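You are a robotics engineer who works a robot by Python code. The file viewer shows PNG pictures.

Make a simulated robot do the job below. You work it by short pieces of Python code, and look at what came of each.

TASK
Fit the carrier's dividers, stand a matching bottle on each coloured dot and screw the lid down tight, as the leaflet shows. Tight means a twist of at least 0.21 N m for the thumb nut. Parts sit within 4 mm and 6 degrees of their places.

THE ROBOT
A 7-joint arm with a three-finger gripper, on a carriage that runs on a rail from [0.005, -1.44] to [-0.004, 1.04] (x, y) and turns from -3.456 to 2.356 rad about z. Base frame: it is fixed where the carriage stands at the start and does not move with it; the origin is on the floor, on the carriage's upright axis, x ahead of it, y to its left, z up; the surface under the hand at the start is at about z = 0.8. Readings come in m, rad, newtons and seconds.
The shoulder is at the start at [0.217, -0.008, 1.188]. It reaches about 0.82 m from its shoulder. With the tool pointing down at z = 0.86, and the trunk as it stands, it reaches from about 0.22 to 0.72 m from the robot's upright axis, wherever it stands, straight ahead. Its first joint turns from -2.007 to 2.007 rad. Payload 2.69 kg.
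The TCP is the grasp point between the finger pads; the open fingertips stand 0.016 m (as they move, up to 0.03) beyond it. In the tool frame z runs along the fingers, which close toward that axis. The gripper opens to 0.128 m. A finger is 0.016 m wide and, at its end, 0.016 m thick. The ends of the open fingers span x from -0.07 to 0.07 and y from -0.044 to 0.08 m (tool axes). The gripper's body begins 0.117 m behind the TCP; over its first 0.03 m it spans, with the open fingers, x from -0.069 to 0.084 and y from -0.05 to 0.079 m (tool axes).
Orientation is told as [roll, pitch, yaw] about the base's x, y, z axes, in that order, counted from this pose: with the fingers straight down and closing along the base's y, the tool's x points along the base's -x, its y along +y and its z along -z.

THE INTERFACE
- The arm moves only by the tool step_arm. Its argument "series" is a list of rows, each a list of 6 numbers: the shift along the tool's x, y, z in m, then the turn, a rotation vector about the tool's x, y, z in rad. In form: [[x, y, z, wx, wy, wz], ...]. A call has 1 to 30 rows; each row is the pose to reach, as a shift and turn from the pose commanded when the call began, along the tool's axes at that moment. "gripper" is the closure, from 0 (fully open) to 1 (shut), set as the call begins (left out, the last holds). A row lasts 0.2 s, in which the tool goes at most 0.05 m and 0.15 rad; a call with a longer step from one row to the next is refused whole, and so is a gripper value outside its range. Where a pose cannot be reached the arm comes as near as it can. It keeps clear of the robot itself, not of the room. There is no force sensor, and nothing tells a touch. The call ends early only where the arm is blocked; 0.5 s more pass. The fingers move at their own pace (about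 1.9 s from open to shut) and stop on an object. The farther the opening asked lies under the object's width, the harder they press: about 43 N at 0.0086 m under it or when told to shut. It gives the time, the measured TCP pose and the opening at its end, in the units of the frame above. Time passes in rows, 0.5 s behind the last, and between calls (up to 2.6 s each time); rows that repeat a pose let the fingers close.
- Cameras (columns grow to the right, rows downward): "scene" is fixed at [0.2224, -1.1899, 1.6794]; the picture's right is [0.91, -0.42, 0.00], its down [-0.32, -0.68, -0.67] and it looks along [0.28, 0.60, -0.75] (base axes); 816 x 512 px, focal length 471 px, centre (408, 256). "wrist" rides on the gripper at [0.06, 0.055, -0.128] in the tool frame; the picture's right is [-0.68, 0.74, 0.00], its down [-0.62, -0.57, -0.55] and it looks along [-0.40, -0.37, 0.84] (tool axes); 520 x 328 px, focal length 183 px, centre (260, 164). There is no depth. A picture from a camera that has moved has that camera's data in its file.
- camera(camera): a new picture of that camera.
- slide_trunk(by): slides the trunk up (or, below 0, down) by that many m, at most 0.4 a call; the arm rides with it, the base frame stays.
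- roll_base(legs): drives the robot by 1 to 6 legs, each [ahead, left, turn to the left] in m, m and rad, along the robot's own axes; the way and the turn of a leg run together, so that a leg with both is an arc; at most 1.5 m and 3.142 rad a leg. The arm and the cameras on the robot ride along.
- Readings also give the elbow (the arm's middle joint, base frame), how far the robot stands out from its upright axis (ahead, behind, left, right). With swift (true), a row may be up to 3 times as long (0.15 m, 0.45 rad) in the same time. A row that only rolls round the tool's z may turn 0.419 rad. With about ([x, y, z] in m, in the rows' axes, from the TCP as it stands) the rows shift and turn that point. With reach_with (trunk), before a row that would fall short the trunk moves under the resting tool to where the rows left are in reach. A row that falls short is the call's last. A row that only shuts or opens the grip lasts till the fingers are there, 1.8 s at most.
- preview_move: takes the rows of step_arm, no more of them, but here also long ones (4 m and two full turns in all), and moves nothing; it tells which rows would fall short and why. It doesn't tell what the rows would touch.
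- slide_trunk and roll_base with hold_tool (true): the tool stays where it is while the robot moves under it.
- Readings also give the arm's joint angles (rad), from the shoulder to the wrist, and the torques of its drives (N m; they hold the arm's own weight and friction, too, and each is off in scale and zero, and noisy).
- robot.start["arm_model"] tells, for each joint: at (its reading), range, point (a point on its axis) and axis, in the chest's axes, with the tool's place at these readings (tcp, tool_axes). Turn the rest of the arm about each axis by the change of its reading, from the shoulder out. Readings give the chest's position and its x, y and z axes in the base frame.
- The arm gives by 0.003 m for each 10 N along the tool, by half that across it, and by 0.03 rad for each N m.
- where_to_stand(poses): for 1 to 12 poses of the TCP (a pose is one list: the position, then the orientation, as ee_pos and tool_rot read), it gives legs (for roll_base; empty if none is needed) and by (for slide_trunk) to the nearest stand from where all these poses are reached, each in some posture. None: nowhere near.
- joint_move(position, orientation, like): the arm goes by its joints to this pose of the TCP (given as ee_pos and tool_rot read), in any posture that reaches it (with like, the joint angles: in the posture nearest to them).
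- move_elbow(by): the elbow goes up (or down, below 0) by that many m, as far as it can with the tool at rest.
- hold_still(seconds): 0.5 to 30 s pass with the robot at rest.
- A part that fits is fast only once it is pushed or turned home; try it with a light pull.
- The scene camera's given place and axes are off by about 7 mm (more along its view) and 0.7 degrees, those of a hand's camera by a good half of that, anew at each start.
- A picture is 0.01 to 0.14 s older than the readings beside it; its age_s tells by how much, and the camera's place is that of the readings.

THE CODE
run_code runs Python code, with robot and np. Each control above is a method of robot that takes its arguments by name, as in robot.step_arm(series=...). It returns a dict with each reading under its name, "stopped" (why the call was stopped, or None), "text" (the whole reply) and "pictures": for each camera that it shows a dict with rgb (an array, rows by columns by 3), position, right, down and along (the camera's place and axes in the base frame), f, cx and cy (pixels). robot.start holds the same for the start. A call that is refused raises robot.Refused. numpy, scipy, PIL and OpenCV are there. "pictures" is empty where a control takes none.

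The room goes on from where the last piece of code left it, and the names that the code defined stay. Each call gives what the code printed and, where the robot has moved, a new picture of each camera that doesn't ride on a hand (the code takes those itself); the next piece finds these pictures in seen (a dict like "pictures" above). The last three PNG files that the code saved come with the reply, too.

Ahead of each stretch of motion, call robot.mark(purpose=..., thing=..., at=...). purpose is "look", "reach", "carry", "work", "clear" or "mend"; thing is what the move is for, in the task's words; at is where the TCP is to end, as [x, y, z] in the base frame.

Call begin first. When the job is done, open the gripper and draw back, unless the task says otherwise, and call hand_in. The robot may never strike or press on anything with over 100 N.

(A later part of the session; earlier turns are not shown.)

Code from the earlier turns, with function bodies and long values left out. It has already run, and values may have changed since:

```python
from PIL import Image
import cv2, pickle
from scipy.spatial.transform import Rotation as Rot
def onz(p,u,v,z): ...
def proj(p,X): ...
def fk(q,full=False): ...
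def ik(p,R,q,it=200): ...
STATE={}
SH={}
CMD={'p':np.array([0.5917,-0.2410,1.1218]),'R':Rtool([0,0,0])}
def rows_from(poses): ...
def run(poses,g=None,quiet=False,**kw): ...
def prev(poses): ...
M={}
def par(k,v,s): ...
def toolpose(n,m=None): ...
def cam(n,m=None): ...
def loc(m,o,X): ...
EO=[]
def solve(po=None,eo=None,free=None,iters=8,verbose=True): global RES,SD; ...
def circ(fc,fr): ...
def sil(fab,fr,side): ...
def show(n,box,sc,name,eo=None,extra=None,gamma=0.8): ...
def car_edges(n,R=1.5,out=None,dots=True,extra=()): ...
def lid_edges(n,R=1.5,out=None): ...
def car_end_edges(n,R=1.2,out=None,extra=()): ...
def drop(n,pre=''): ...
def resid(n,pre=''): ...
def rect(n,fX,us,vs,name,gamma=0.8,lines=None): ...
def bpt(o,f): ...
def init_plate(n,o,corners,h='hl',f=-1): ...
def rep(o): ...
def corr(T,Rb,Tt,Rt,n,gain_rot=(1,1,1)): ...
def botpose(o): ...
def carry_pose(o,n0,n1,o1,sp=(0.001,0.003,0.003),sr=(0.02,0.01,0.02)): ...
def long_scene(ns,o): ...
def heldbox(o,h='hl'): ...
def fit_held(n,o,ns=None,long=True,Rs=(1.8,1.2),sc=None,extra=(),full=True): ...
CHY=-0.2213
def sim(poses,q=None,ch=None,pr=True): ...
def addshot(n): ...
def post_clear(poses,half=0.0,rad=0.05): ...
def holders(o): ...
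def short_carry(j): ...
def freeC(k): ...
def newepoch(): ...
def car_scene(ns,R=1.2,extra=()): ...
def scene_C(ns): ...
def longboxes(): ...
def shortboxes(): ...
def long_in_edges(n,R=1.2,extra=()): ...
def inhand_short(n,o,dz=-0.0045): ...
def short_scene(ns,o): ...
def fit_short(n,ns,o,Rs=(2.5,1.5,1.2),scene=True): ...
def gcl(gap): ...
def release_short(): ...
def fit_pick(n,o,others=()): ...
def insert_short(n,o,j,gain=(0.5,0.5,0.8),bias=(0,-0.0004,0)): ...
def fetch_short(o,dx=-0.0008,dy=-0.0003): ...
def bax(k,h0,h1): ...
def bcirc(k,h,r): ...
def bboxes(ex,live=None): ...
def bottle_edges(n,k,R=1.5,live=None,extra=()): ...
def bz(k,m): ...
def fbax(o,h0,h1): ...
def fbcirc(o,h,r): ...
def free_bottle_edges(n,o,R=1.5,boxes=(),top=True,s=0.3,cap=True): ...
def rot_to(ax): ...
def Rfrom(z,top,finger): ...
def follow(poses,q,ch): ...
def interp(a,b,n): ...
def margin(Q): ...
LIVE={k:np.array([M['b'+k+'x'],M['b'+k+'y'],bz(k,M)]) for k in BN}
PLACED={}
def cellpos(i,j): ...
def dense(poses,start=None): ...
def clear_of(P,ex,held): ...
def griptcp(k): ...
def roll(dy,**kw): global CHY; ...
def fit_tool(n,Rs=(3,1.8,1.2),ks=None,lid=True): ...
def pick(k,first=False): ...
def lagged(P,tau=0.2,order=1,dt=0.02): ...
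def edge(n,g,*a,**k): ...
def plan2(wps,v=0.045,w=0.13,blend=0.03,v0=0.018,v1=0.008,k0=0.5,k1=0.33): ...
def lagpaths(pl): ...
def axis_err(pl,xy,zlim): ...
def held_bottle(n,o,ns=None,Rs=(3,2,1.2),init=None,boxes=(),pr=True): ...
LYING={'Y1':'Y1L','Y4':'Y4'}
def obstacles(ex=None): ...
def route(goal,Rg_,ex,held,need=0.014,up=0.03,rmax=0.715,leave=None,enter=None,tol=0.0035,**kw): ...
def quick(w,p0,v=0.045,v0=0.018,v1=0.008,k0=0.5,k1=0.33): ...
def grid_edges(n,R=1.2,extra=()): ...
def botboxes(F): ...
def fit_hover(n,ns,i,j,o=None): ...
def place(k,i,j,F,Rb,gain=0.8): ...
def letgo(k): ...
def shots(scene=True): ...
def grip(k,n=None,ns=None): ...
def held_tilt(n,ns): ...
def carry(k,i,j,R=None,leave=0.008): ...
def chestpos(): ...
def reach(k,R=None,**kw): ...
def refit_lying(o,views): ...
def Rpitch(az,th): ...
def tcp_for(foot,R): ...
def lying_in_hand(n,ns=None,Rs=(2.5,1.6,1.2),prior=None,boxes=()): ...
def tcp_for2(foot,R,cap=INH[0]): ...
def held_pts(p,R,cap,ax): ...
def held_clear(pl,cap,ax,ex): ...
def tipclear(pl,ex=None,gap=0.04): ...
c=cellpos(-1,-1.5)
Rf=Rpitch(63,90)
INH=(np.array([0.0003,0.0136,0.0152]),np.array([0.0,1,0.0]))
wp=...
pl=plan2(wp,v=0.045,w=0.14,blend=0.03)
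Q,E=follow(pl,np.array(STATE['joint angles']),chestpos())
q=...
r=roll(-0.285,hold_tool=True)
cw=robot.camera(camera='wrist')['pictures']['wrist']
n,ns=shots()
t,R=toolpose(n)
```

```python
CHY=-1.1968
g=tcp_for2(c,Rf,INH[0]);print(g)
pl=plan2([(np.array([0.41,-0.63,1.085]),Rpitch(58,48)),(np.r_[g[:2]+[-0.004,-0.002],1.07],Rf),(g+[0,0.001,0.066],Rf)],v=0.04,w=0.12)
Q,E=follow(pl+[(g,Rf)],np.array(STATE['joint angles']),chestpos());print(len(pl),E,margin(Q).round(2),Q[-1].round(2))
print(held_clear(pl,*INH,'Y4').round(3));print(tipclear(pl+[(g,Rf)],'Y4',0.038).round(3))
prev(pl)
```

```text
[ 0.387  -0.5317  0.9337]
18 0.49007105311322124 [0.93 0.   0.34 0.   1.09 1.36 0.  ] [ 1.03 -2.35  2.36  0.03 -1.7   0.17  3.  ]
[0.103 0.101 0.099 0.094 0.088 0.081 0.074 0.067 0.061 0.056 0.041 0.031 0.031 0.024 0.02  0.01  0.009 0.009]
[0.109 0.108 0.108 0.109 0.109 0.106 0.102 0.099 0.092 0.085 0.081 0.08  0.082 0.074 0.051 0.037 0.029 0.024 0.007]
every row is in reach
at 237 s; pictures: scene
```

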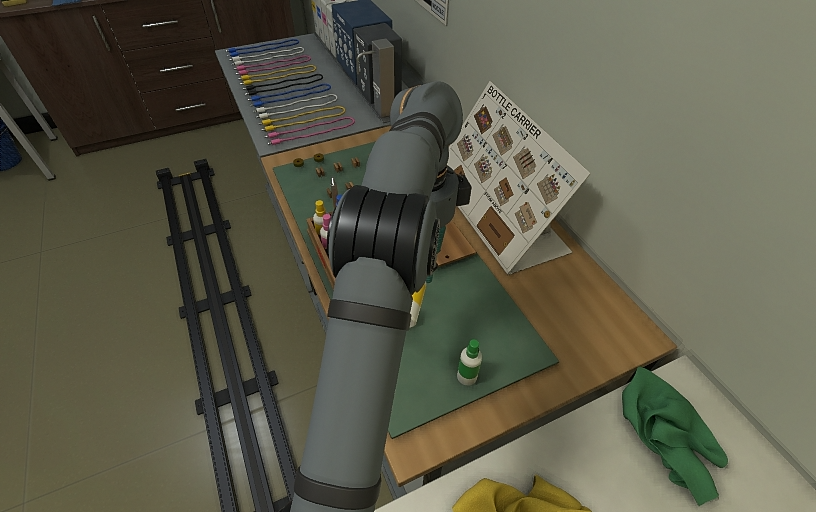

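```python
print(Q.round(2))
pl=plan2([(np.array([0.415,-0.629,1.10]),Rpitch(58,48)),(np.r_[g[:2]+[-0.003,0],1.085],Rf),(g+[0,0.001,0.066],Rf)],v=0.04,w=0.12)
Q,E=follow(pl+[(g,Rf)],np.array(STATE['joint angles']),chestpos());print(len(pl),E,margin(Q).round(2));print(Q.round(2))
```

```text
[[-0.55 -0.41  0.83  0.99 -0.44  1.5   1.19]
 [-0.5  -0.51  0.77  1.13 -0.37  1.31  1.29]
 [-0.42 -0.64  0.69  1.3  -0.31  1.06  1.43]
 [-0.37 -0.75  0.63  1.45 -0.29  0.82  1.58]
 [-0.33 -0.84  0.58  1.58 -0.33  0.58  1.76]
 [-0.31 -0.91  0.56  1.71 -0.52  0.36  2.09]
 [-0.16 -1.14  0.6   1.71 -1.06  0.27  2.71]
 [ 0.18 -1.55  0.76  1.49 -1.35  0.32  3.  ]
 [ 0.52 -1.9   0.98  1.16 -1.4   0.34  3.  ]
 [ 0.76 -2.13  1.18  0.85 -1.44  0.33  3.  ]
 [ 0.89 -2.25  1.38  0.54 -1.48  0.33  3.  ]
 [ 0.87 -2.25  1.59  0.21 -1.52  0.35  3.  ]
 [ 0.74 -2.15  1.79  0.03 -1.63  0.37  3.  ]
 [ 0.75 -2.15  1.99  0.03 -1.77  0.31  3.  ]
 [ 0.82 -2.2   2.1   0.03 -1.77  0.25  3.  ]
 [ 0.85 -2.22  2.16  0.03 -1.76  0.23  3.  ]
 [ 0.87 -2.23  2.19  0.03 -1.76  0.22  3.  ]
 [ 0.88 -2.24  2.21  0.03 -1.75  0.21  3.  ]
 [ 1.03 -2.35  2.36  0.03 -1.7   0.17  3.  ]]
18 0.4900707390968667 [0.93 0.   0.34 0.   1.09 1.36 0.  ]
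[[-0.56 -0.41  0.83  0.99 -0.44  1.5   1.19]
 [-0.5  -0.51  0.76  1.12 -0.38  1.32  1.28]
 [-0.43 -0.63  0.68  1.29 -0.32  1.08  1.42]
 [-0.37 -0.74  0.62  1.43 -0.29  0.84  1.56]
 [-0.33 -0.83  0.57  1.56 -0.32  0.61  1.73]
 [-0.32 -0.9   0.54  1.69 -0.47  0.4   2.02]
 [-0.23 -1.05  0.55  1.74 -0.97  0.27  2.61]
 [ 0.09 -1.45  0.7   1.55 -1.36  0.31  3.  ]
 [ 0.46 -1.84  0.92  1.21 -1.4   0.34  3.  ]
 [ 0.72 -2.08  1.13  0.89 -1.44  0.34  3.  ]
 [ 0.86 -2.22  1.34  0.58 -1.48  0.33  3.  ]
 [ 0.87 -2.24  1.55  0.25 -1.52  0.34  3.  ]
 [ 0.74 -2.15  1.75  0.03 -1.62  0.37  3.  ]
 [ 0.72 -2.13  1.95  0.03 -1.76  0.32  3.  ]
 [ 0.8  -2.18  2.08  0.03 -1.78  0.26  3.  ]
 [ 0.84 -2.21  2.14  0.03 -1.77  0.24  3.  ]
 [ 0.87 -2.23  2.18  0.03 -1.76  0.22  3.  ]
 [ 0.88 -2.24  2.21  0.03 -1.75  0.21  3.  ]
 [ 1.03 -2.35  2.36  0.03 -1.7   0.17  3.  ]]
at 237 s; pictures: none, as the robot has not moved
```

```python
for vx in (0.40,0.415,0.43):
  for vaz in (46,50,54,58,64,70):
    pl=plan2([(np.array([vx,-0.629,1.09]),Rpitch(vaz,48)),(np.r_[g[:2]+[-0.003,-0.001],1.075],Rf),(g+[0,0.001,0.066],Rf)],v=0.04,w=0.12)
    Q,E=follow(pl+[(g,Rf)],np.array(STATE['joint angles']),chestpos());print(vx,vaz,len(pl),round(E,3),margin(Q).min().round(2),abs(np.diff(Q[:-1],axis=0)).max(0).round(2),Q[-1].round(2),held_clear(pl,*INH,'Y4')[:-4].min().round(3))
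```

```text
0.4 46 18 0.49 0.0 [0.41 0.49 0.21 0.32 0.4  0.25 0.48] [ 1.03 -2.35  2.36  0.03 -1.7   0.17  3.  ] 0.029
0.4 50 18 0.49 0.0 [0.39 0.47 0.2  0.3  0.45 0.25 0.52] [ 1.03 -2.35  2.36  0.03 -1.7   0.17  3.  ] 0.027
0.4 54 18 0.49 0.0 [0.37 0.44 0.21 0.32 0.49 0.25 0.57] [ 1.03 -2.35  2.36  0.03 -1.7   0.17  3.  ] 0.025
0.4 58 18 0.49 0.0 [0.35 0.42 0.21 0.33 0.53 0.25 0.61] [ 1.03 -2.35  2.36  0.03 -1.7   0.17  3.  ] 0.024
0.4 64 18 0.49 0.0 [0.4  0.49 0.21 0.33 0.49 0.25 0.6 ] [ 1.03 -2.35  2.36  0.03 -1.7   0.17  3.  ] 0.026
0.4 70 18 0.0 0.42 [0.17 0.19 0.16 0.21 0.18 0.31 0.12] [-0.58 -0.79  1.6   1.47  0.85 -1.82  2.13] 0.029
0.415 46 18 0.49 0.0 [0.38 0.47 0.2  0.3  0.41 0.25 0.48] [ 1.03 -2.35  2.36  0.03 -1.7   0.17  3.  ] 0.028
0.415 50 18 0.49 0.0 [0.37 0.45 0.2  0.31 0.45 0.25 0.53] [ 1.03 -2.35  2.36  0.03 -1.7   0.17  3.  ] 0.026
0.415 54 18 0.49 0.0 [0.35 0.42 0.21 0.32 0.5  0.25 0.58] [ 1.03 -2.35  2.36  0.03 -1.7   0.17  3.  ] 0.024
0.415 58 18 0.49 0.0 [0.35 0.41 0.22 0.33 0.53 0.25 0.62] [ 1.03 -2.35  2.36  0.03 -1.7   0.17  3.  ] 0.024
0.415 64 18 0.49 0.0 [0.43 0.52 0.21 0.33 0.49 0.25 0.52] [ 1.03 -2.35  2.36  0.03 -1.7   0.17  3.  ] 0.025
0.415 70 18 0.0 0.57 [0.08 0.12 0.16 0.16 0.16 0.3  0.08] [-0.38 -1.04  1.63  1.33  0.84 -1.68  2.02] 0.027
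0.43 46 18 0.49 0.0 [0.36 0.44 0.2  0.3  0.42 0.24 0.49] [ 1.03 -2.35  2.36  0.03 -1.7   0.17  3.  ] 0.027
0.43 50 18 0.49 0.0 [0.34 0.42 0.2  0.31 0.46 0.25 0.54] [ 1.03 -2.35  2.36  0.03 -1.7   0.17  3.  ] 0.025
0.43 54 18 0.49 0.0 [0.34 0.41 0.21 0.33 0.5  0.25 0.58] [ 1.03 -2.35  2.36  0.03 -1.7   0.17  3.  ] 0.024
0.43 58 18 0.49 0.0 [0.35 0.41 0.21 0.32 0.51 0.25 0.6 ] [ 1.03 -2.35  2.36  0.03 -1.7   0.17  3.  ] 0.023
0.43 64 18 0.49 0.0 [0.42 0.51 0.21 0.33 0.59 0.25 0.61] [ 1.03 -2.35  2.36  0.03 -1.7   0.17  3.  ] 0.024
0.43 70 18 0.0 0.8 [0.13 0.17 0.15 0.15 0.14 0.26 0.07] [-0.17 -1.29  1.68  1.13  0.81 -1.49  1.88] 0.023
at 237 s; pictures: none, as the robot has not moved
```

```python
for vx,vaz,az in ((0.40,70,63),(0.40,73,63),(0.39,70,63),(0.39,68,63)):
    pl=plan2([(np.array([vx,-0.629,1.09]),Rpitch(vaz,48)),(np.r_[g[:2]+[-0.003,-0.001],1.075],Rf),(g+[0,0.001,0.066],Rf)],v=0.04,w=0.12)
    Q,E=follow(pl+[(g,Rf)],np.array(STATE['joint angles']),chestpos());print(vx,vaz,round(E,3),margin(Q).min().round(2),abs(np.diff(Q[:-1],axis=0)).max(0).round(2),Q[-1].round(2))
    pp,RR,ps,ax=fk(Q[-1],True);print((ps+chestpos()).round(3).tolist())
pp,RR,ps,ax=fk(np.array([-1.473,0.508,1.58,1.588,0.503,-1.943,2.201]),True);print((ps+chestpos()).round(3).tolist())
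```

```text
0.4 70 0.0 0.42 [0.17 0.19 0.16 0.21 0.18 0.31 0.12] [-0.58 -0.79  1.6   1.47  0.85 -1.82  2.13]
[[0.062, -1.197, 1.108], [0.193, -1.111, 1.188], [0.193, -1.111, 1.208], [0.25, -0.83, 1.164], [0.258, -0.791, 1.092], [0.26, -0.781, 0.934], [0.292, -0.719, 0.934]]
0.4 73 0.0 0.78 [0.16 0.21 0.16 0.16 0.13 0.25 0.07] [-0.09 -1.38  1.71  1.03  0.8  -1.41  1.82]
[[0.062, -1.197, 1.108], [0.218, -1.183, 1.188], [0.218, -1.183, 1.208], [0.247, -0.905, 1.134], [0.254, -0.843, 1.079], [0.26, -0.781, 0.934], [0.292, -0.719, 0.934]]
0.39 70 0.0 0.35 [0.26 0.3  0.16 0.25 0.18 0.34 0.18] [-0.69 -0.64  1.6   1.53  0.84 -1.89  2.17]
[[0.062, -1.197, 1.108], [0.183, -1.097, 1.188], [0.183, -1.097, 1.208], [0.251, -0.819, 1.166], [0.259, -0.783, 1.092], [0.26, -0.781, 0.934], [0.292, -0.719, 0.934]]
0.39 68 0.49 0.0 [0.46 0.56 0.21 0.32 0.58 0.26 0.59] [ 1.03 -2.35  2.36  0.03 -1.7   0.17  3.  ]
[[0.062, -1.197, 1.108], [0.143, -1.331, 1.188], [0.143, -1.331, 1.208], [0.186, -1.16, 0.98], [0.205, -1.086, 0.949], [0.231, -0.981, 0.832], [0.253, -0.938, 0.782]]
[[0.062, -1.197, 1.108], [0.077, -1.041, 1.188], [0.077, -1.041, 1.208], [0.241, -0.805, 1.171], [0.26, -0.777, 1.095], [0.257, -0.781, 0.937], [0.289, -0.719, 0.937]]
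at 237 s; pictures: none, as the robot has not moved
```

```python
pl=plan2([(np.array([0.40,-0.629,1.09]),Rpitch(72,48)),(np.r_[g[:2]+[-0.003,-0.001],1.075],Rf),(g+[0,0.001,0.066],Rf)],v=0.04,w=0.12)
print(held_clear(pl,*INH,'Y4').round(3))
t=robot.preview_move(series=rows_from(pl))['text'];print(t);assert t.startswith('every row')
r=run(pl)
def hover_side(n):
    newepoch();t,R=toolpose(n)
    hb=botboxes([t+R@INH[0]-[0,0,M['bh']]]+list(PLACED.values())+list(LIVE.values()))
    for R_ in (2.5,1.5,1.2):
        EO.clear();car_edges(n,R_,extra=hb,dots=False);car_end_edges(n,min(R_,1.5),extra=hb)
        if R_<2: grid_edges(n,extra=hb)
        solve([],None,free=lambda k:k.startswith(n+'.'),verbose=False)
    t,R=toolpose(n);print('tool',t,(t-CMD['p'])*1000,Rot.from_matrix(R@CMD['R'].T).as_rotvec()*1000)
    return lying_in_hand(n,None,prior=INH)
n,ns=shots();T,Rb,F=hover_side(n)
print('cell-foot',(c-F)*1000);resid(n)
th=np.linspace(0,2*np.pi,40);ring=[F+0.02*(Rb[:,0]*np.cos(a)+Rb[:,1]*np.sin(a)) for a in th]
show(n,(110,90,300,290),5,'a.png',extra=ring)
```

```text
[0.103 0.102 0.101 0.098 0.093 0.087 0.079 0.071 0.064 0.061 0.05  0.036 0.03  0.031 0.02  0.012 0.009 0.009]
every row is in reach
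t 241.5 pos [ 0.3845 -0.5321  1.0005] rot [ 1.571  0.01  -0.468] gap 0.027 stop None
  q [-0.126 -1.344  1.456  1.358  0.826 -1.501  1.894] tau [  0.44   0.97 -20.94  -6.35  -0.11  -1.65  -0.15] base [0.0036, -1.1956, -0.002] chest [0.0033, -1.1988, 1.2119]
  err mm [-2.5 -1.4  0.8] mrad [4.7 8.8 3.2]
tool [ 0.386  -0.5326  1.    ] [-0.9991 -1.8879  0.3044] [4.442  8.8361 2.6793]
h65 in tool: cap mm [ 0.1 13.5 15.2] axis [-0.0018  1.     -0.001 ] foot [ 0.3916 -0.5182  0.8869] world axis [ 0.01   -0.0061  0.9999]
cell-foot [  2.0229   0.2286 -66.2285]
ox-1       n= 78 med=+0.22 first=+0.14 last=+0.32 sd=0.21 at [157. 157.]
ix-1       n= 67 med=-0.15 first=-0.45 last=-0.13 sd=0.24 at [163. 160.]
by-1       n= 30 med=+0.17 first=-0.07 last=+0.36 sd=0.20 at [221. 276.]
oy-1       n=  5 med=-0.10 first=-0.10 last=-0.11 sd=0.01 at [220. 243.]
iy-1       n=  6 med=+0.09 first=+0.21 last=+0.11 sd=0.31 at [226. 234.]
h65cap     n= 13 med=+0.11 first=-0.55 last=+0.13 sd=0.39 at [257. 142.]
h65body    n= 11 med=-0.01 first=-0.02 last=-0.01 sd=0.04 at [183. 189.]
h65hl0     n=  8 med=+0.02 first=-0.23 last=+0.03 sd=0.39 at [185. 193.]
h65c0      n=  6 med=+0.01 first=-0.01 last=+0.03 sd=0.06 at [247. 174.]
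at 241 s; pictures: scene, a.png
```

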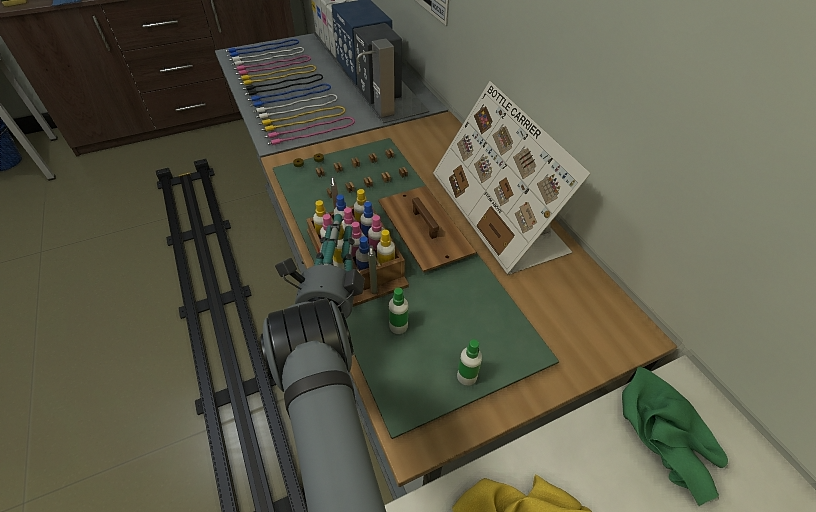

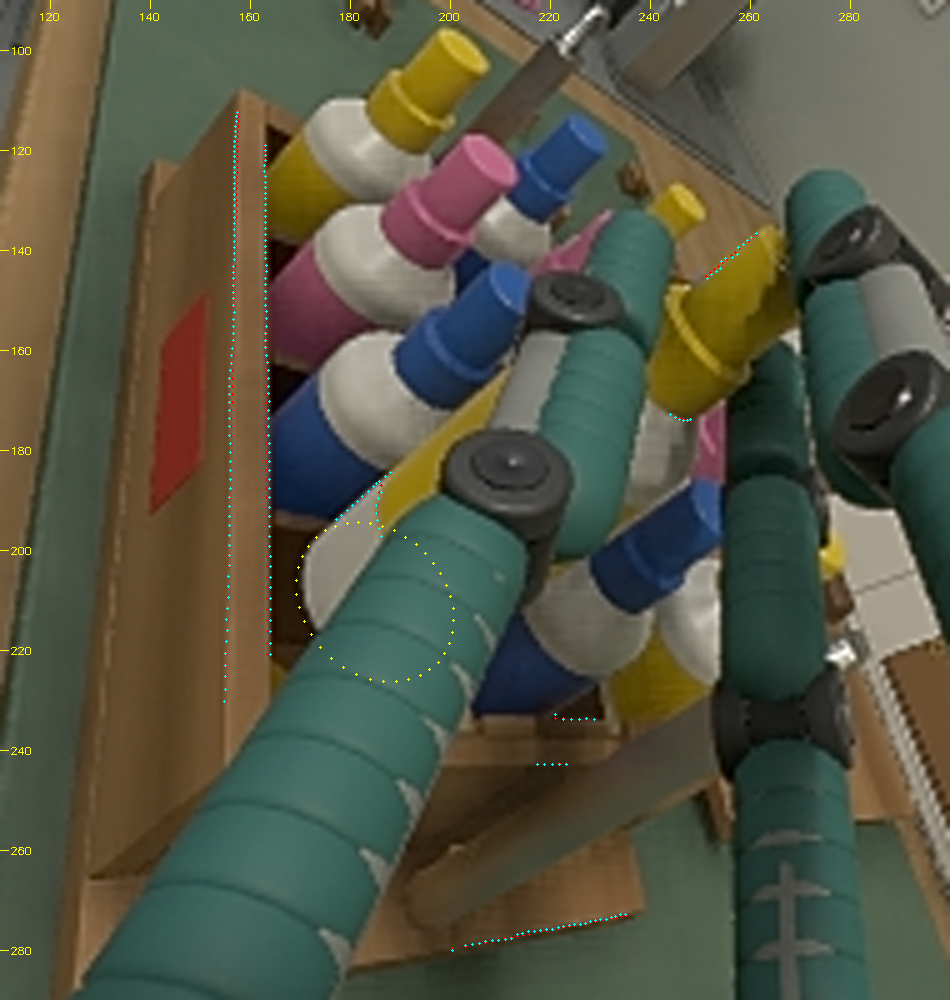

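```python
p0=CMD['p'].copy();R0=CMD['R'];d=np.array([0.0017,0.0003]);D=0.0657
r=run([(p0+[d[0],d[1],-z],R0) for z in (0.002,0.010,0.026,0.043,0.056,D-0.002,D)])
n,ns=shots();T,Rb,F=hover_side(n);print((c-F)*1000);show(n,(110,70,330,290),4,'a.png')
```

```text
t 243.2 pos [ 0.3849 -0.5312  0.9348] rot [ 1.572  0.008 -0.468] gap 0.027 stop None
  q [-0.227 -1.229  1.658  1.19   0.824 -1.546  1.927] tau [  0.45   0.58 -18.62  -5.36  -0.02  -1.06  -0.02] base [0.0036, -1.1956, -0.002] chest [0.0027, -1.1966, 1.208]
  err mm [-3.8 -0.8  0.8] mrad [4.7 6.6 3.2]
tool [ 0.3867 -0.5315  0.9351] [-1.9978 -1.1324  1.1607] [4.8495 6.5538 3.0205]
h66 in tool: cap mm [ 0.5 13.2 15.6] axis [ 0.0198  0.9998 -0.0044] foot [ 0.3951 -0.5174  0.8217] world axis [-0.0131  0.0001  0.9999]
[-1.4184 -0.5776 -1.0484]
at 243 s; pictures: scene, a.png
```

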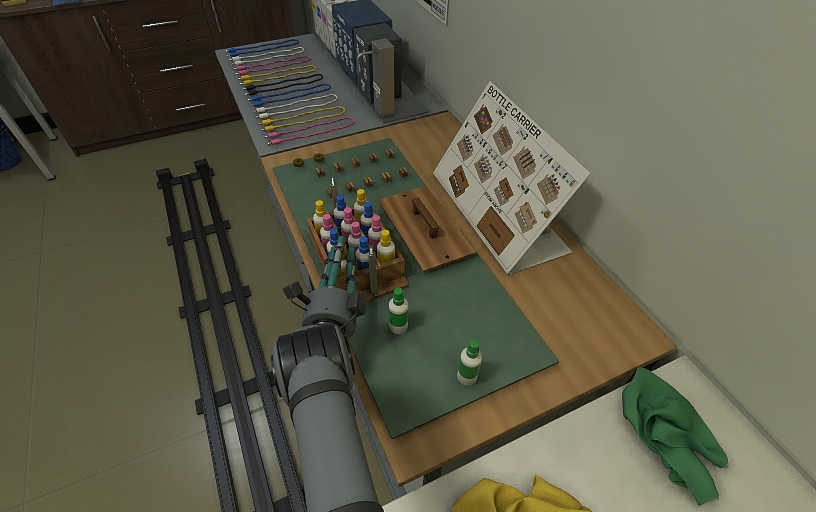

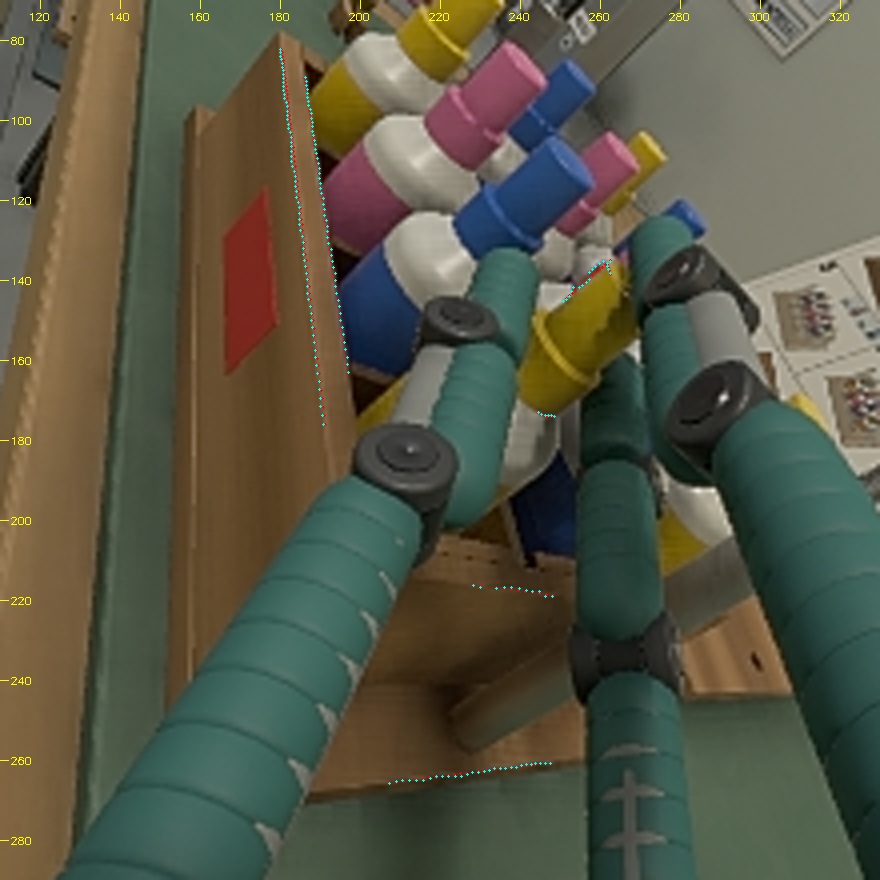

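```python
PLACED['Y4']=c;LYING.pop('Y4')
p0=CMD['p'].copy();R0=CMD['R'];h=R0[:,2];pe=p0-h*0.03+[0,0,0.03]
head=[(p0+[0,0,-0.0006],R0),(p0+[0,0,-0.0006],R0),(p0-h*0.004+[0,0,0.001],R0),(p0-h*0.016+[0,0,0.006],R0),(p0-h*0.026+[0,0,0.017],R0),(pe,R0)]
sv=dict(CMD);CMD['p']=pe
for vaz,eaz in ((66,75),(70,80),(74,90),(72,100)):
    tail=plan2([(np.array([0.395,-0.60,1.025]),Rpitch(vaz,50)),(np.array([0.45,-0.69,1.05]),Rpitch(eaz,0))],v=0.04,w=0.13,blend=0.025,v0=0.025)
    Q,E=follow(head+tail,np.array(STATE['joint angles']),chestpos());print(vaz,eaz,len(tail),round(E,4),margin(Q).min().round(2),abs(np.diff(Q,axis=0)).max(0).round(2),Q[-1].round(2),tipclear(tail,None,0.038).min().round(3))
CMD.update(sv)
```

```text
66 75 15 0.0 0.72 [0.24 0.36 0.15 0.2  0.23 0.3  0.19] [-0.85 -0.09  0.91  0.93 -0.46  1.55  0.74] 0.014
70 80 15 0.0 0.72 [0.1  0.14 0.15 0.18 0.16 0.33 0.14] [-0.63 -0.37  0.95  0.84 -0.48  1.62  0.7 ] 0.014
74 90 15 0.4329 0.0 [0.61 0.86 0.15 0.24 1.09 0.29 0.88] [-1.27  0.46  0.97  0.79 -2.65 -1.64  3.  ] 0.014
72 100 16 0.3802 0.0 [0.54 0.75 0.15 0.22 1.11 0.29 0.92] [-1.27  0.46  0.97  0.79 -2.65 -1.64  3.  ] 0.014
at 243 s; pictures: none, as the robot has not moved
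```

```python
print({k:round(M[k],4) for k in M if k[0] in 'Dd' and '.' not in k and not k.startswith('dot')})
def tile(items,name,sc_to=420):
    ims=[]
    for n_,P,half in items:
        c_=cam(n_);uv=proj(c_,np.array([P]))[0];dist=np.dot(np.array(P)-c_['position'],c_['along']);hw=int(half/dist*c_['f'])
        x0,y0=int(uv[0]-hw),int(uv[1]-hw)
        im=np.array(c_['rgb']).astype(np.float32);s=sc_to/(2*hw)
        A=np.array([[s,0,-x0*s+0.5*s-0.5],[0,s,-y0*s+0.5*s-0.5]]);o=cv2.warpAffine(im,A,(sc_to,sc_to),flags=cv2.INTER_CUBIC)
        o=(255*(np.clip(o,0,255)/255)**0.75).astype(np.uint8);cv2.putText(o,f'{n_} {x0},{y0} x{s:.1f}',(3,14),0,0.5,(255,255,0),1);ims.append(o)
    while len(ims)%3: ims.append(ims[0]*0)
    Image.fromarray(np.vstack([np.hstack(ims[i:i+3]) for i in range(0,len(ims),3)])).save(name)
P=[M['Dx'],M['Dy'],0.85];L=[]
for n_ in SH:
    c_=cam(n_);d=np.array(P)-c_['position'];z=d@c_['along'];uv=proj(c_,np.array([P]))[0]
    if n_[0]=='W' and z>0 and 20<uv[0]<500 and 20<uv[1]<308: L.append((round(float(z),3),n_,uv.round().tolist()))
print(sorted(L))
```

```text
{'Dx': np.float64(0.6418), 'Dy': np.float64(-0.4226), 'Da': np.float64(0.0026)}
[(0.151, 'W16', [488.0, 78.0]), (0.177, 'W19', [464.0, 134.0]), (0.192, 'W21', [430.0, 46.0]), (0.201, 'W15', [430.0, 70.0]), (0.213, 'W3', [26.0, 204.0]), (0.23, 'W18', [418.0, 115.0]), (0.238, 'W27', [491.0, 138.0]), (0.241, 'W11', [62.0, 235.0]), (0.254, 'W20', [394.0, 71.0]), (0.262, 'W23', [383.0, 168.0]), (0.262, 'W24', [383.0, 168.0]), (0.262, 'W25', [383.0, 168.0]), (0.27, 'W2', [76.0, 173.0]), (0.271, 'W14', [92.0, 257.0]), (0.275, 'W6', [295.0, 246.0]), (0.276, 'W7', [295.0, 246.0]), (0.3, 'W17', [116.0, 276.0]), (0.301, 'W10', [301.0, 263.0]), (0.306, 'W54', [409.0, 126.0]), (0.313, 'W44', [371.0, 150.0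]), (0.318, 'W58', [396.0, 156.0]), (0.32, 'W31', [474.0, 113.0]), (0.325, 'W5', [290.0, 215.0]), (0.327, 'W43', [366.0, 146.0]), (0.331, 'W4', [291.0, 211.0]), (0.333, 'W57', [389.0, 152.0]), (0.353, 'W51', [313.0, 243.0]), (0.355, 'W9', [294.0, 231.0]), (0.362, 'W41', [348.0, 173.0]), (0.369, 'W30', [229.0, 180.0]), (0.37, 'W28', [254.0, 181.0]), (0.371, 'W26', [279.0, 182.0]), (0.372, 'W33', [303.0, 183.0]), (0.374, 'W29', [415.0, 252.0]), (0.378, 'W50', [287.0, 254.0]), (0.39, 'W52', [298.0, 236.0]), (0.393, 'W35', [230.0, 199.0]), (0.398, 'W39', [253.0, 199.0]), (0.437, 'W66', [284.0, 181.0]), (0.462, 'W65', [264.0, 194.0]), (0.471, 'W1', [220.0, 157.0]), (0.553, 'W0', [172.0, 200.0])]
at 243 s; pictures: none, as the robot has not moved
```

```python
tile([(n_,P,0.075) for n_ in ('W16','W19','W21','W15','W3','W18','W20','W2','W11')],'a.png')
tile([(n_,P,0.10) for n_ in ('S56','W54','W58','W14','W27','W1')],'b.png')
```

```text
at 243 s; pictures: a.png, b.png
```

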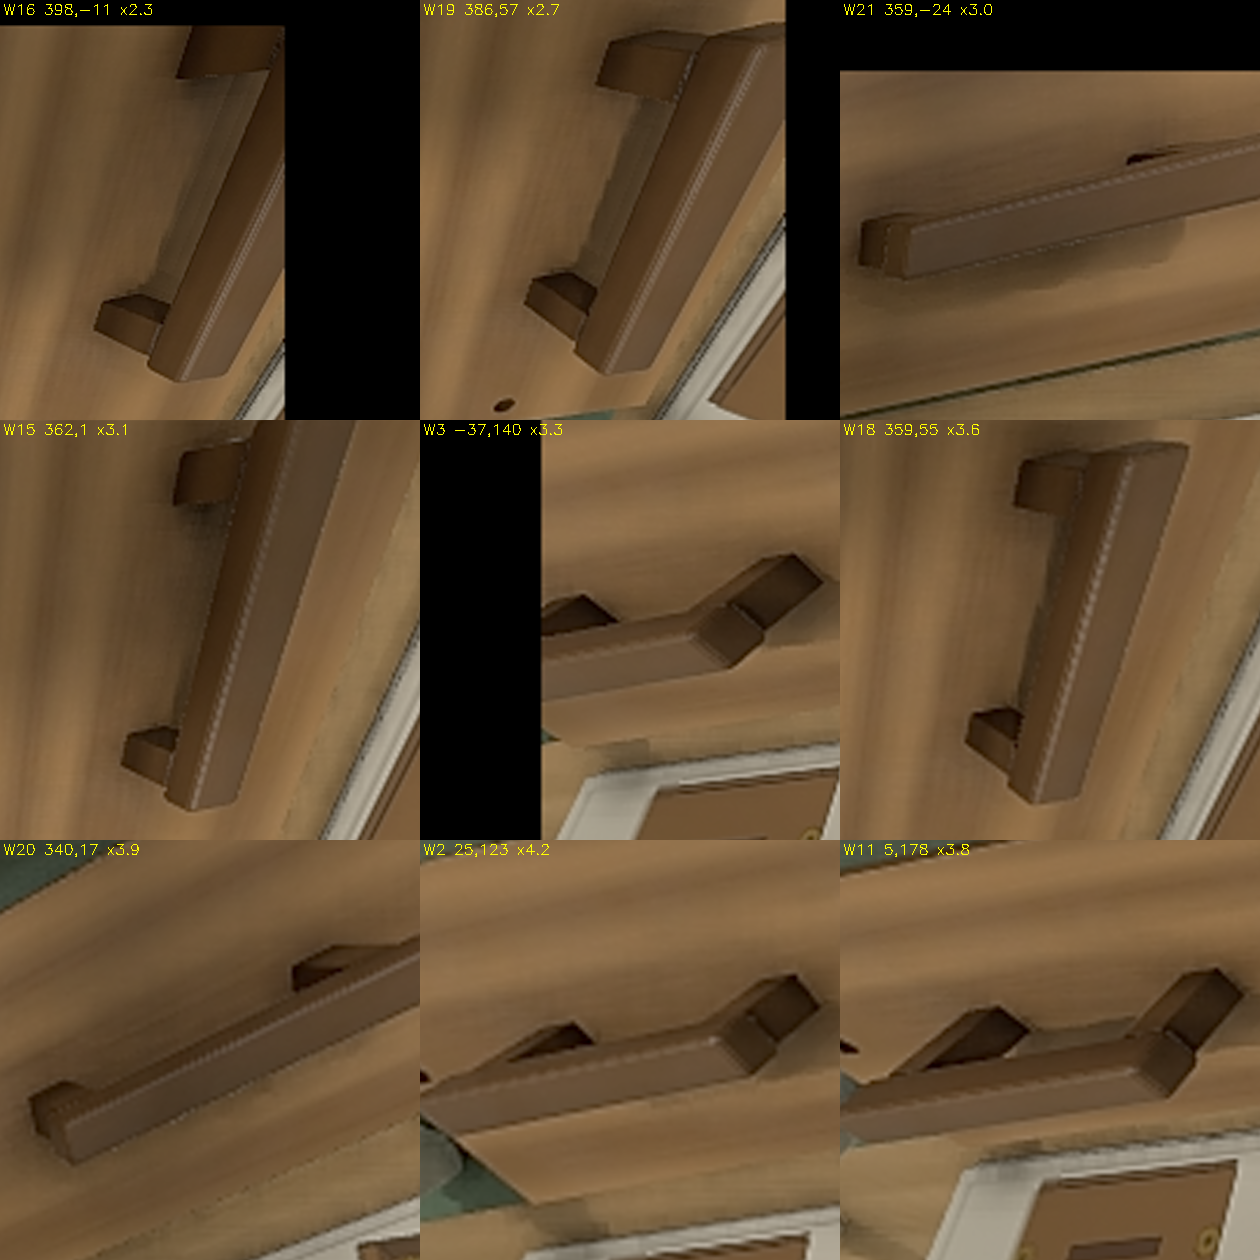

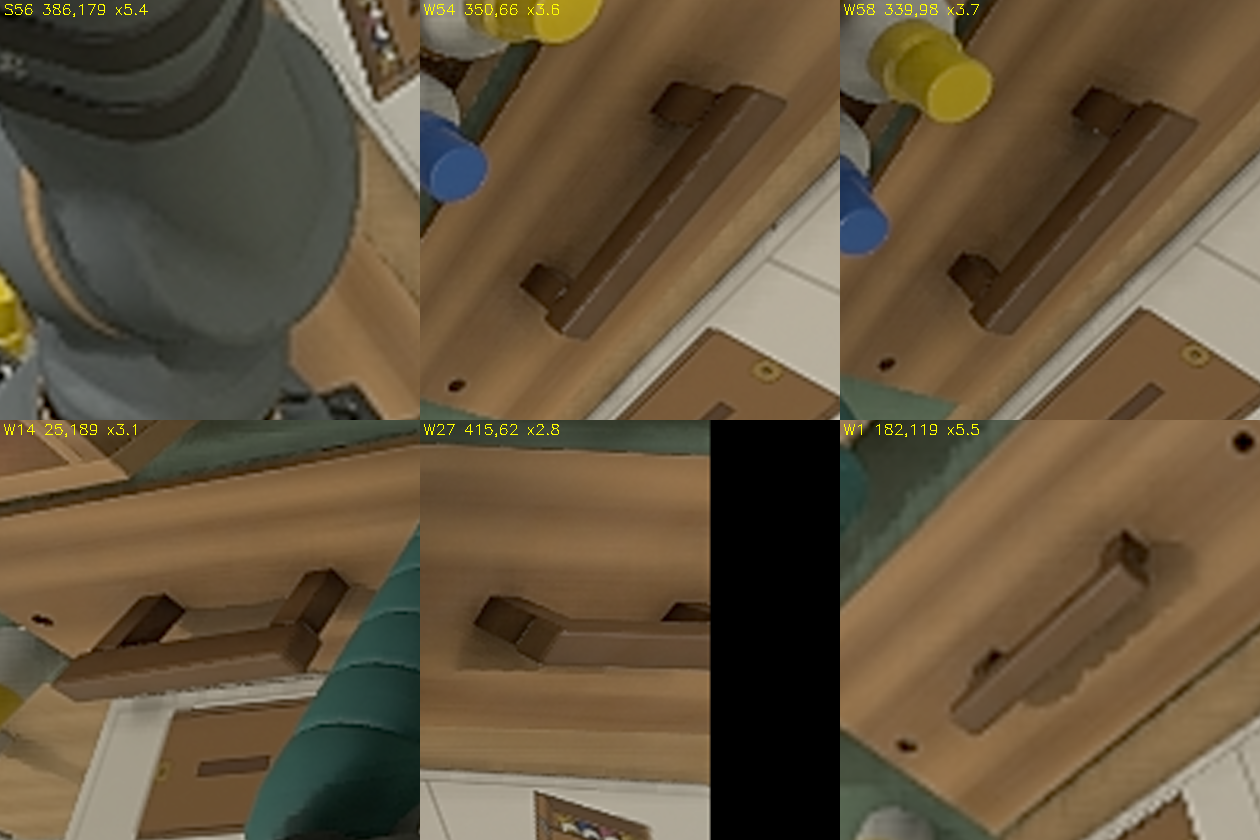

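```python
sv=dict(CMD);CMD['p']=pe
tail=plan2([(np.array([0.395,-0.60,1.025]),Rpitch(68,50)),(np.array([0.45,-0.69,1.05]),Rpitch(78,0))],v=0.04,w=0.13,blend=0.025,v0=0.025)
CMD.update(sv)
Q,E=follow(head+tail,np.array(STATE['joint angles']),chestpos());print(E,margin(Q).min(),abs(np.diff(Q,axis=0)).max(0).round(2))
t=robot.preview_move(series=rows_from(head+tail))['text'];print(t);assert t.startswith('every row') and E<1e-3
robot.mark(purpose='clear',thing='yellow bottle',at=list(tail[-1][0]))
r=run(head,g=gcl(0.038));assert r['finger_gap']>0.036
r=run(tail)
n,ns=shots();show(n,(0,0,520,328),2,'a.png',eo=[])
```

```text
7.610417509544971e-06 0.7211234379597704 [0.12 0.2  0.15 0.18 0.14 0.29 0.13]
every row is in reach
t 245.2 pos [ 0.3746 -0.5575  0.9656] rot [ 1.569  0.008 -0.468] gap 0.0378 stop None
  q [-0.086 -1.412  1.534  1.372  0.888 -1.616  1.967] tau [  1.72   0.03 -19.21  -5.23   0.14  -1.46   0.01] base [0.0036, -1.1956, -0.002] chest [0.0026, -1.1967, 1.2079]
  err mm [-0.5 -0.4  1.6] mrad [2.  7.9 3.2]
t 248.6 pos [ 0.4488 -0.6901  1.0496] rot [ 0.004  0.004 -0.206] gap 0.0378 stop None
  q [-0.703 -0.283  0.92   0.93  -0.445  1.536  0.744] tau [  0.9    0.23 -18.93  -7.11   0.2   -0.05   0.02] base [0.0036, -1.1955, -0.002] chest [0.0026, -1.1965, 1.2132]
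  err mm [-1.2 -0.1 -0.4] mrad [4.7 3.1 3.4]
at 249 s; pictures: scene, a.png
```

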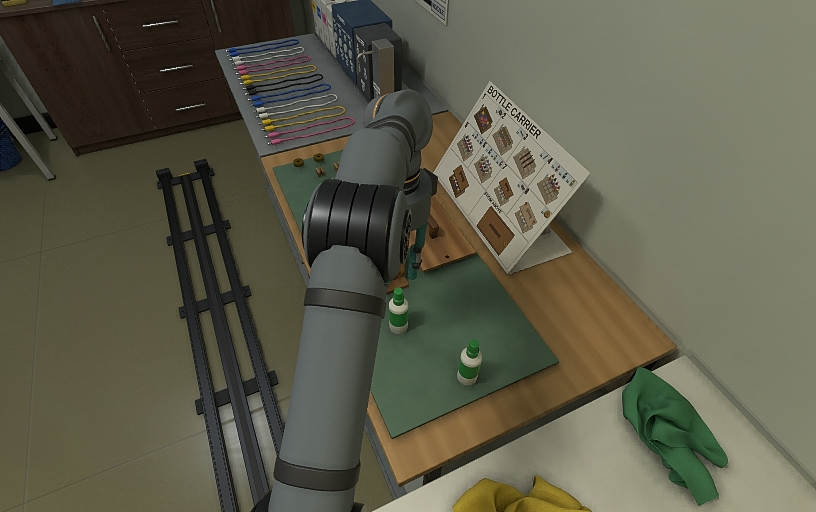

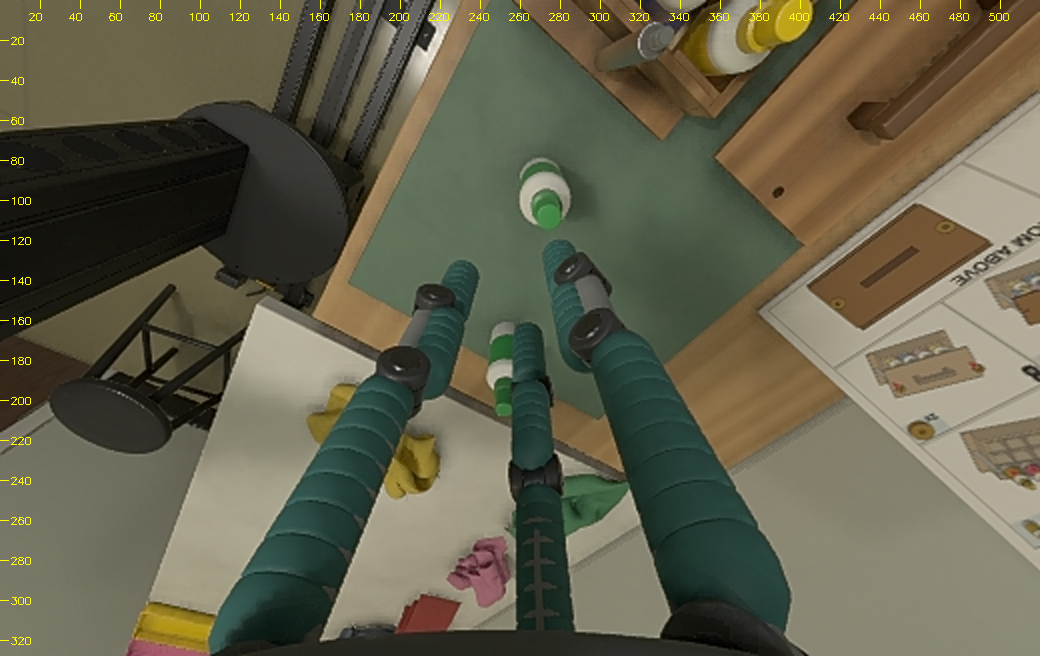

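```python
robot.mark(purpose='reach',thing='lid',at=[M['Dx'],M['Dy'],0.87])
r=roll(0.25)
n,ns=shots();show(n,(0,0,520,328),2,'a.png',eo=[]);nTop=n
r=roll(0.45,hold_tool=True)
n,ns=shots();t,R=toolpose(n);print(t-CMD['p'],np.array(r['ee_pos'])-CMD['p'],Rot.from_matrix(R@CMD['R'].T).as_rotvec(),CHY)
```

```text
moved [[-0.0005  0.2487 -0.0004]
 [ 0.0004  0.2474 -0.0004]
 [-0.0001  0.2483  0.0001]] None
t 251.0 pos [ 0.4483 -0.4414  1.0492] rot [ 0.004  0.004 -0.208] gap 0.0378 stop None
  q [-0.703 -0.284  0.92   0.93  -0.445  1.536  0.745] tau [  1.16   0.09 -19.41  -6.69   0.38  -0.04  -0.04] base [0.0044, -0.9478, 0.0] chest [0.003, -0.9491, 1.2128]
moved [[-0.0005 -0.0004  0.0004]
 [-0.0016  0.4509  0.001 ]
 [ 0.0003 -0.0005 -0.0005]] None
t 260.3 pos [ 0.4478 -0.4418  1.0496] rot [ 0.004  0.004 -0.208] gap 0.0378 stop None
  q [ 0.157 -0.489  0.141  2.346 -0.19   0.761  0.337] tau [ 0.7   0.54 -8.11 -5.34  0.19  0.11  0.01] base [0.0012, -0.5008, 0.004] chest [0.0014, -0.4982, 1.2138]
[-0.0012 -0.0001 -0.0003] [-0.0022  0.0001 -0.0004] [0.0047 0.0031 0.0014] -0.4977666666666667
at 260 s; pictures: scene, a.png
```

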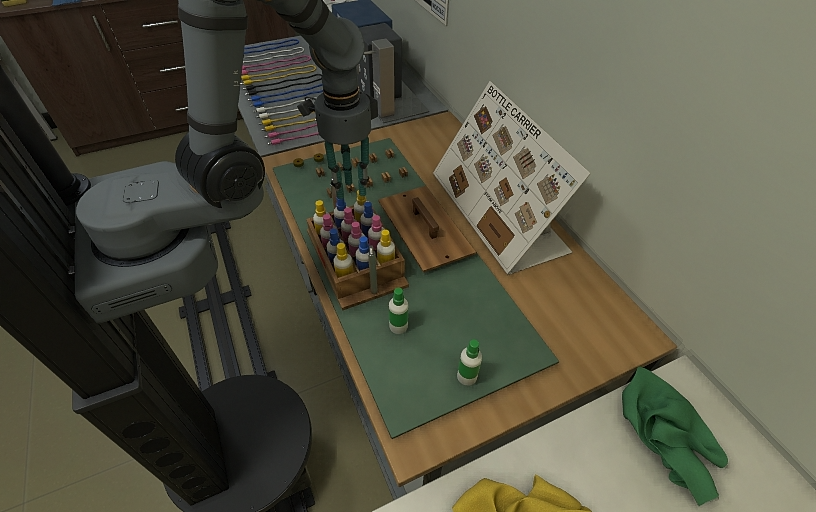

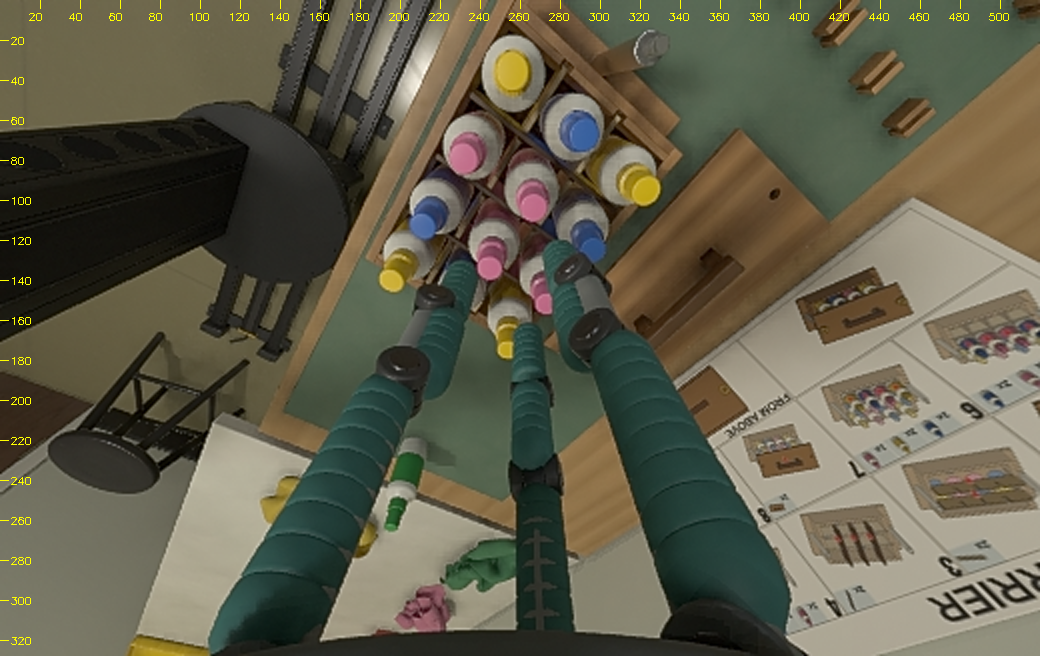

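```python
newepoch()
for k,p in PLACED.items(): par(f'k{k}x',p[0],0.004);par(f'k{k}y',p[1],0.004);par(f'k{k}z',0.9472,0.003)
par('rp',0.0075,0.001);par('rs',0.004,0.001);par('zs',M['zs'],0.002);par('zst',M['zst'],0.002)
for s,nm in ((1,'PA'),(-1,'PB')):
    p=loc(M,'C',[0,s*M['py'],0]);par(nm+'x',p[0],0.002);par(nm+'y',p[1],0.002)
def post_edges(n,nm,R_=1.2,boxes=(),mask=True,lid=False):
    c=cam(n);a=np.arctan2(c['position'][1]-M[nm+'y'],c['position'][0]-M[nm+'x'])/2/np.pi;kw=dict(R=R_,boxes=list(boxes),mask=mask,step=1,s=0.3)
    edge(n,circ(lambda m:[m[nm+'x'],m[nm+'y'],m['zst']],lambda m:m['rs']),nm+'top',a+0.3,a+0.7,**kw)
    for sd_ in (-1,1):
        if not lid: edge(n,sil(lambda m:([m[nm+'x'],m[nm+'y'],0.885],[m[nm+'x'],m[nm+'y'],m['zs']-0.002]),lambda m:m['rp'],sd_),nm+'post',0,1,**kw)
        edge(n,sil(lambda m:([m[nm+'x'],m[nm+'y'],m['zs']+0.011],[m[nm+'x'],m[nm+'y'],m['zst']-0.001]),lambda m:m['rs'],sd_),nm+'stud',0,1,minn=3,**kw)
def cap_edges(n,k,R_):
    c=cam(n);a=np.arctan2(c['position'][1]-M[f'k{k}y'],c['position'][0]-M[f'k{k}x'])/2/np.pi
    edge(n,circ(lambda m:[m[f'k{k}x'],m[f'k{k}y'],m[f'k{k}z']],lambda m:m['rc']),'cap'+k,0,0.97,R=R_,step=1,s=0.35,minn=8)
hb=botboxes(list(PLACED.values()))
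views=['W68','W69','W67','W57','W54']
for R_ in (2.2,1.5,1.1):
    EO.clear()
    for v in views:
        car_edges(v,min(R_,1.5),extra=hb,dots=False);car_end_edges(v,min(R_,1.5),extra=hb)
        if v in('W68','W69'):
            for k in PLACED: cap_edges(v,k,R_)
        post_edges(v,'PB' if v=='W67' else 'PA',R_)
        lid_edges(v,min(R_,1.5))
    for k in PLACED: cap_edges('S69',k,min(R_,1.2))
    car_scene('S69',1.0,extra=hb);post_edges('S69','PB',1.0);post_edges('S66','PA',1.0);post_edges('S66','PB',1.0)
    solve([],None,free=lambda k:k.split('.')[0] in views or freeC(k) or k[0]=='k' or k[:2] in('PA','PB') or k in('rp','rs','zs','zst'),verbose=R_<1.2)
for k,p in PLACED.items():
    q=np.array([M[f'k{k}x'],M[f'k{k}y']]);i,j=np.round((p[0]-M['Cx'])/0.05),np.round((p[1]-M['Cy'])/0.025)/2;print(k,i,j,((q-cellpos(i,j)[:2])*1000).round(1),round(M[f'k{k}z'],4))
show('W69',(180,0,360,190),5,'a.png');show('W67',(280,0,360,60),10,'b.png');show('S69',(300,170,420,310),7,'c.png')
```

```text
Ca=-0.0021(1.0)  Cx=0.4439(0.1)  Cy=-0.4431(0.1)  PAx=0.4443(0.2)  PAy=-0.3202(0.2)  PBx=0.4436(0.2)  PBy=-0.5664(0.3)  kB1x=0.4940(0.5)  kB1y=-0.4174(0.3)  kB1z=0.9473(0.9)  kB2x=0.4445(0.3)  kB2y=-0.3683(0.3)  kB2z=0.9477(1.0)  kB3x=0.3931(0.3)  kB3y=-0.4694(0.4)  kB3z=0.9479(0.7)  kB4x=0.4438(1.0)  kB4y=-0.5176(2.3)  kB4z=0.9474(2.4)  kP1x=0.4937(0.4)  kP1y=-0.4674(0.4)  kP1z=0.9480(0.7)  kP2x=0.4445(0.3)  kP2y=-0.4686(0.4)  kP2z=0.9475(0.7)  kP3x=0.4446(0.3)  kP3y=-0.4181(0.3)  kP3z=0.9480(0.8)  kP4x=0.3939(0.3)  kP4y=-0.4194(0.3)  kP4z=0.9485(0.7)  kY1x=0.3928(0.3)  kY1y=-0.3676(0.3)  kY1z=0.9476(0.8)  kY2x=0.4945(0.4)  kY2y=-0.5183(0.4)  kY2z=0.9477(0.6)  kY3x=0.4949(0.5)  kY3y=-0.3694(0.3)  kY3z=0.9485(1.0)  kY4x=0.3934(0.3)  kY4y=-0.5168(0.4)  kY4z=0.9476(0.6)  rp=0.0074(0.1)  rs=0.0038(0.1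)  zs=0.9504(2.0)  zst=0.9700(0.6)
P1 1.0 -0.5 [-0.1  0.8] 0.948
B1 1.0 0.5 [0.1 0.8] 0.9473
Y3 1.0 1.5 [ 0.8 -1.2] 0.9485
Y2 1.0 -1.5 [ 0.8 -0.2] 0.9477
B2 -0.0 1.5 [ 0.4 -0.2] 0.9477
P3 -0.0 0.5 [ 0.7 -0. ] 0.948
B4 -0.0 -1.5 [0.1 0.5] 0.9474
P2 -0.0 -0.5 [ 0.7 -0.6] 0.9475
Y1 -1.0 1.5 [-1.3  0.4] 0.9476
B3 -1.0 -0.5 [-0.7 -1.5] 0.9479
P4 -1.0 0.5 [-0.  -1.5] 0.9485
Y4 -1.0 -1.5 [-0.3  1.2] 0.9476
at 260 s; pictures: a.png, b.png, c.png
```

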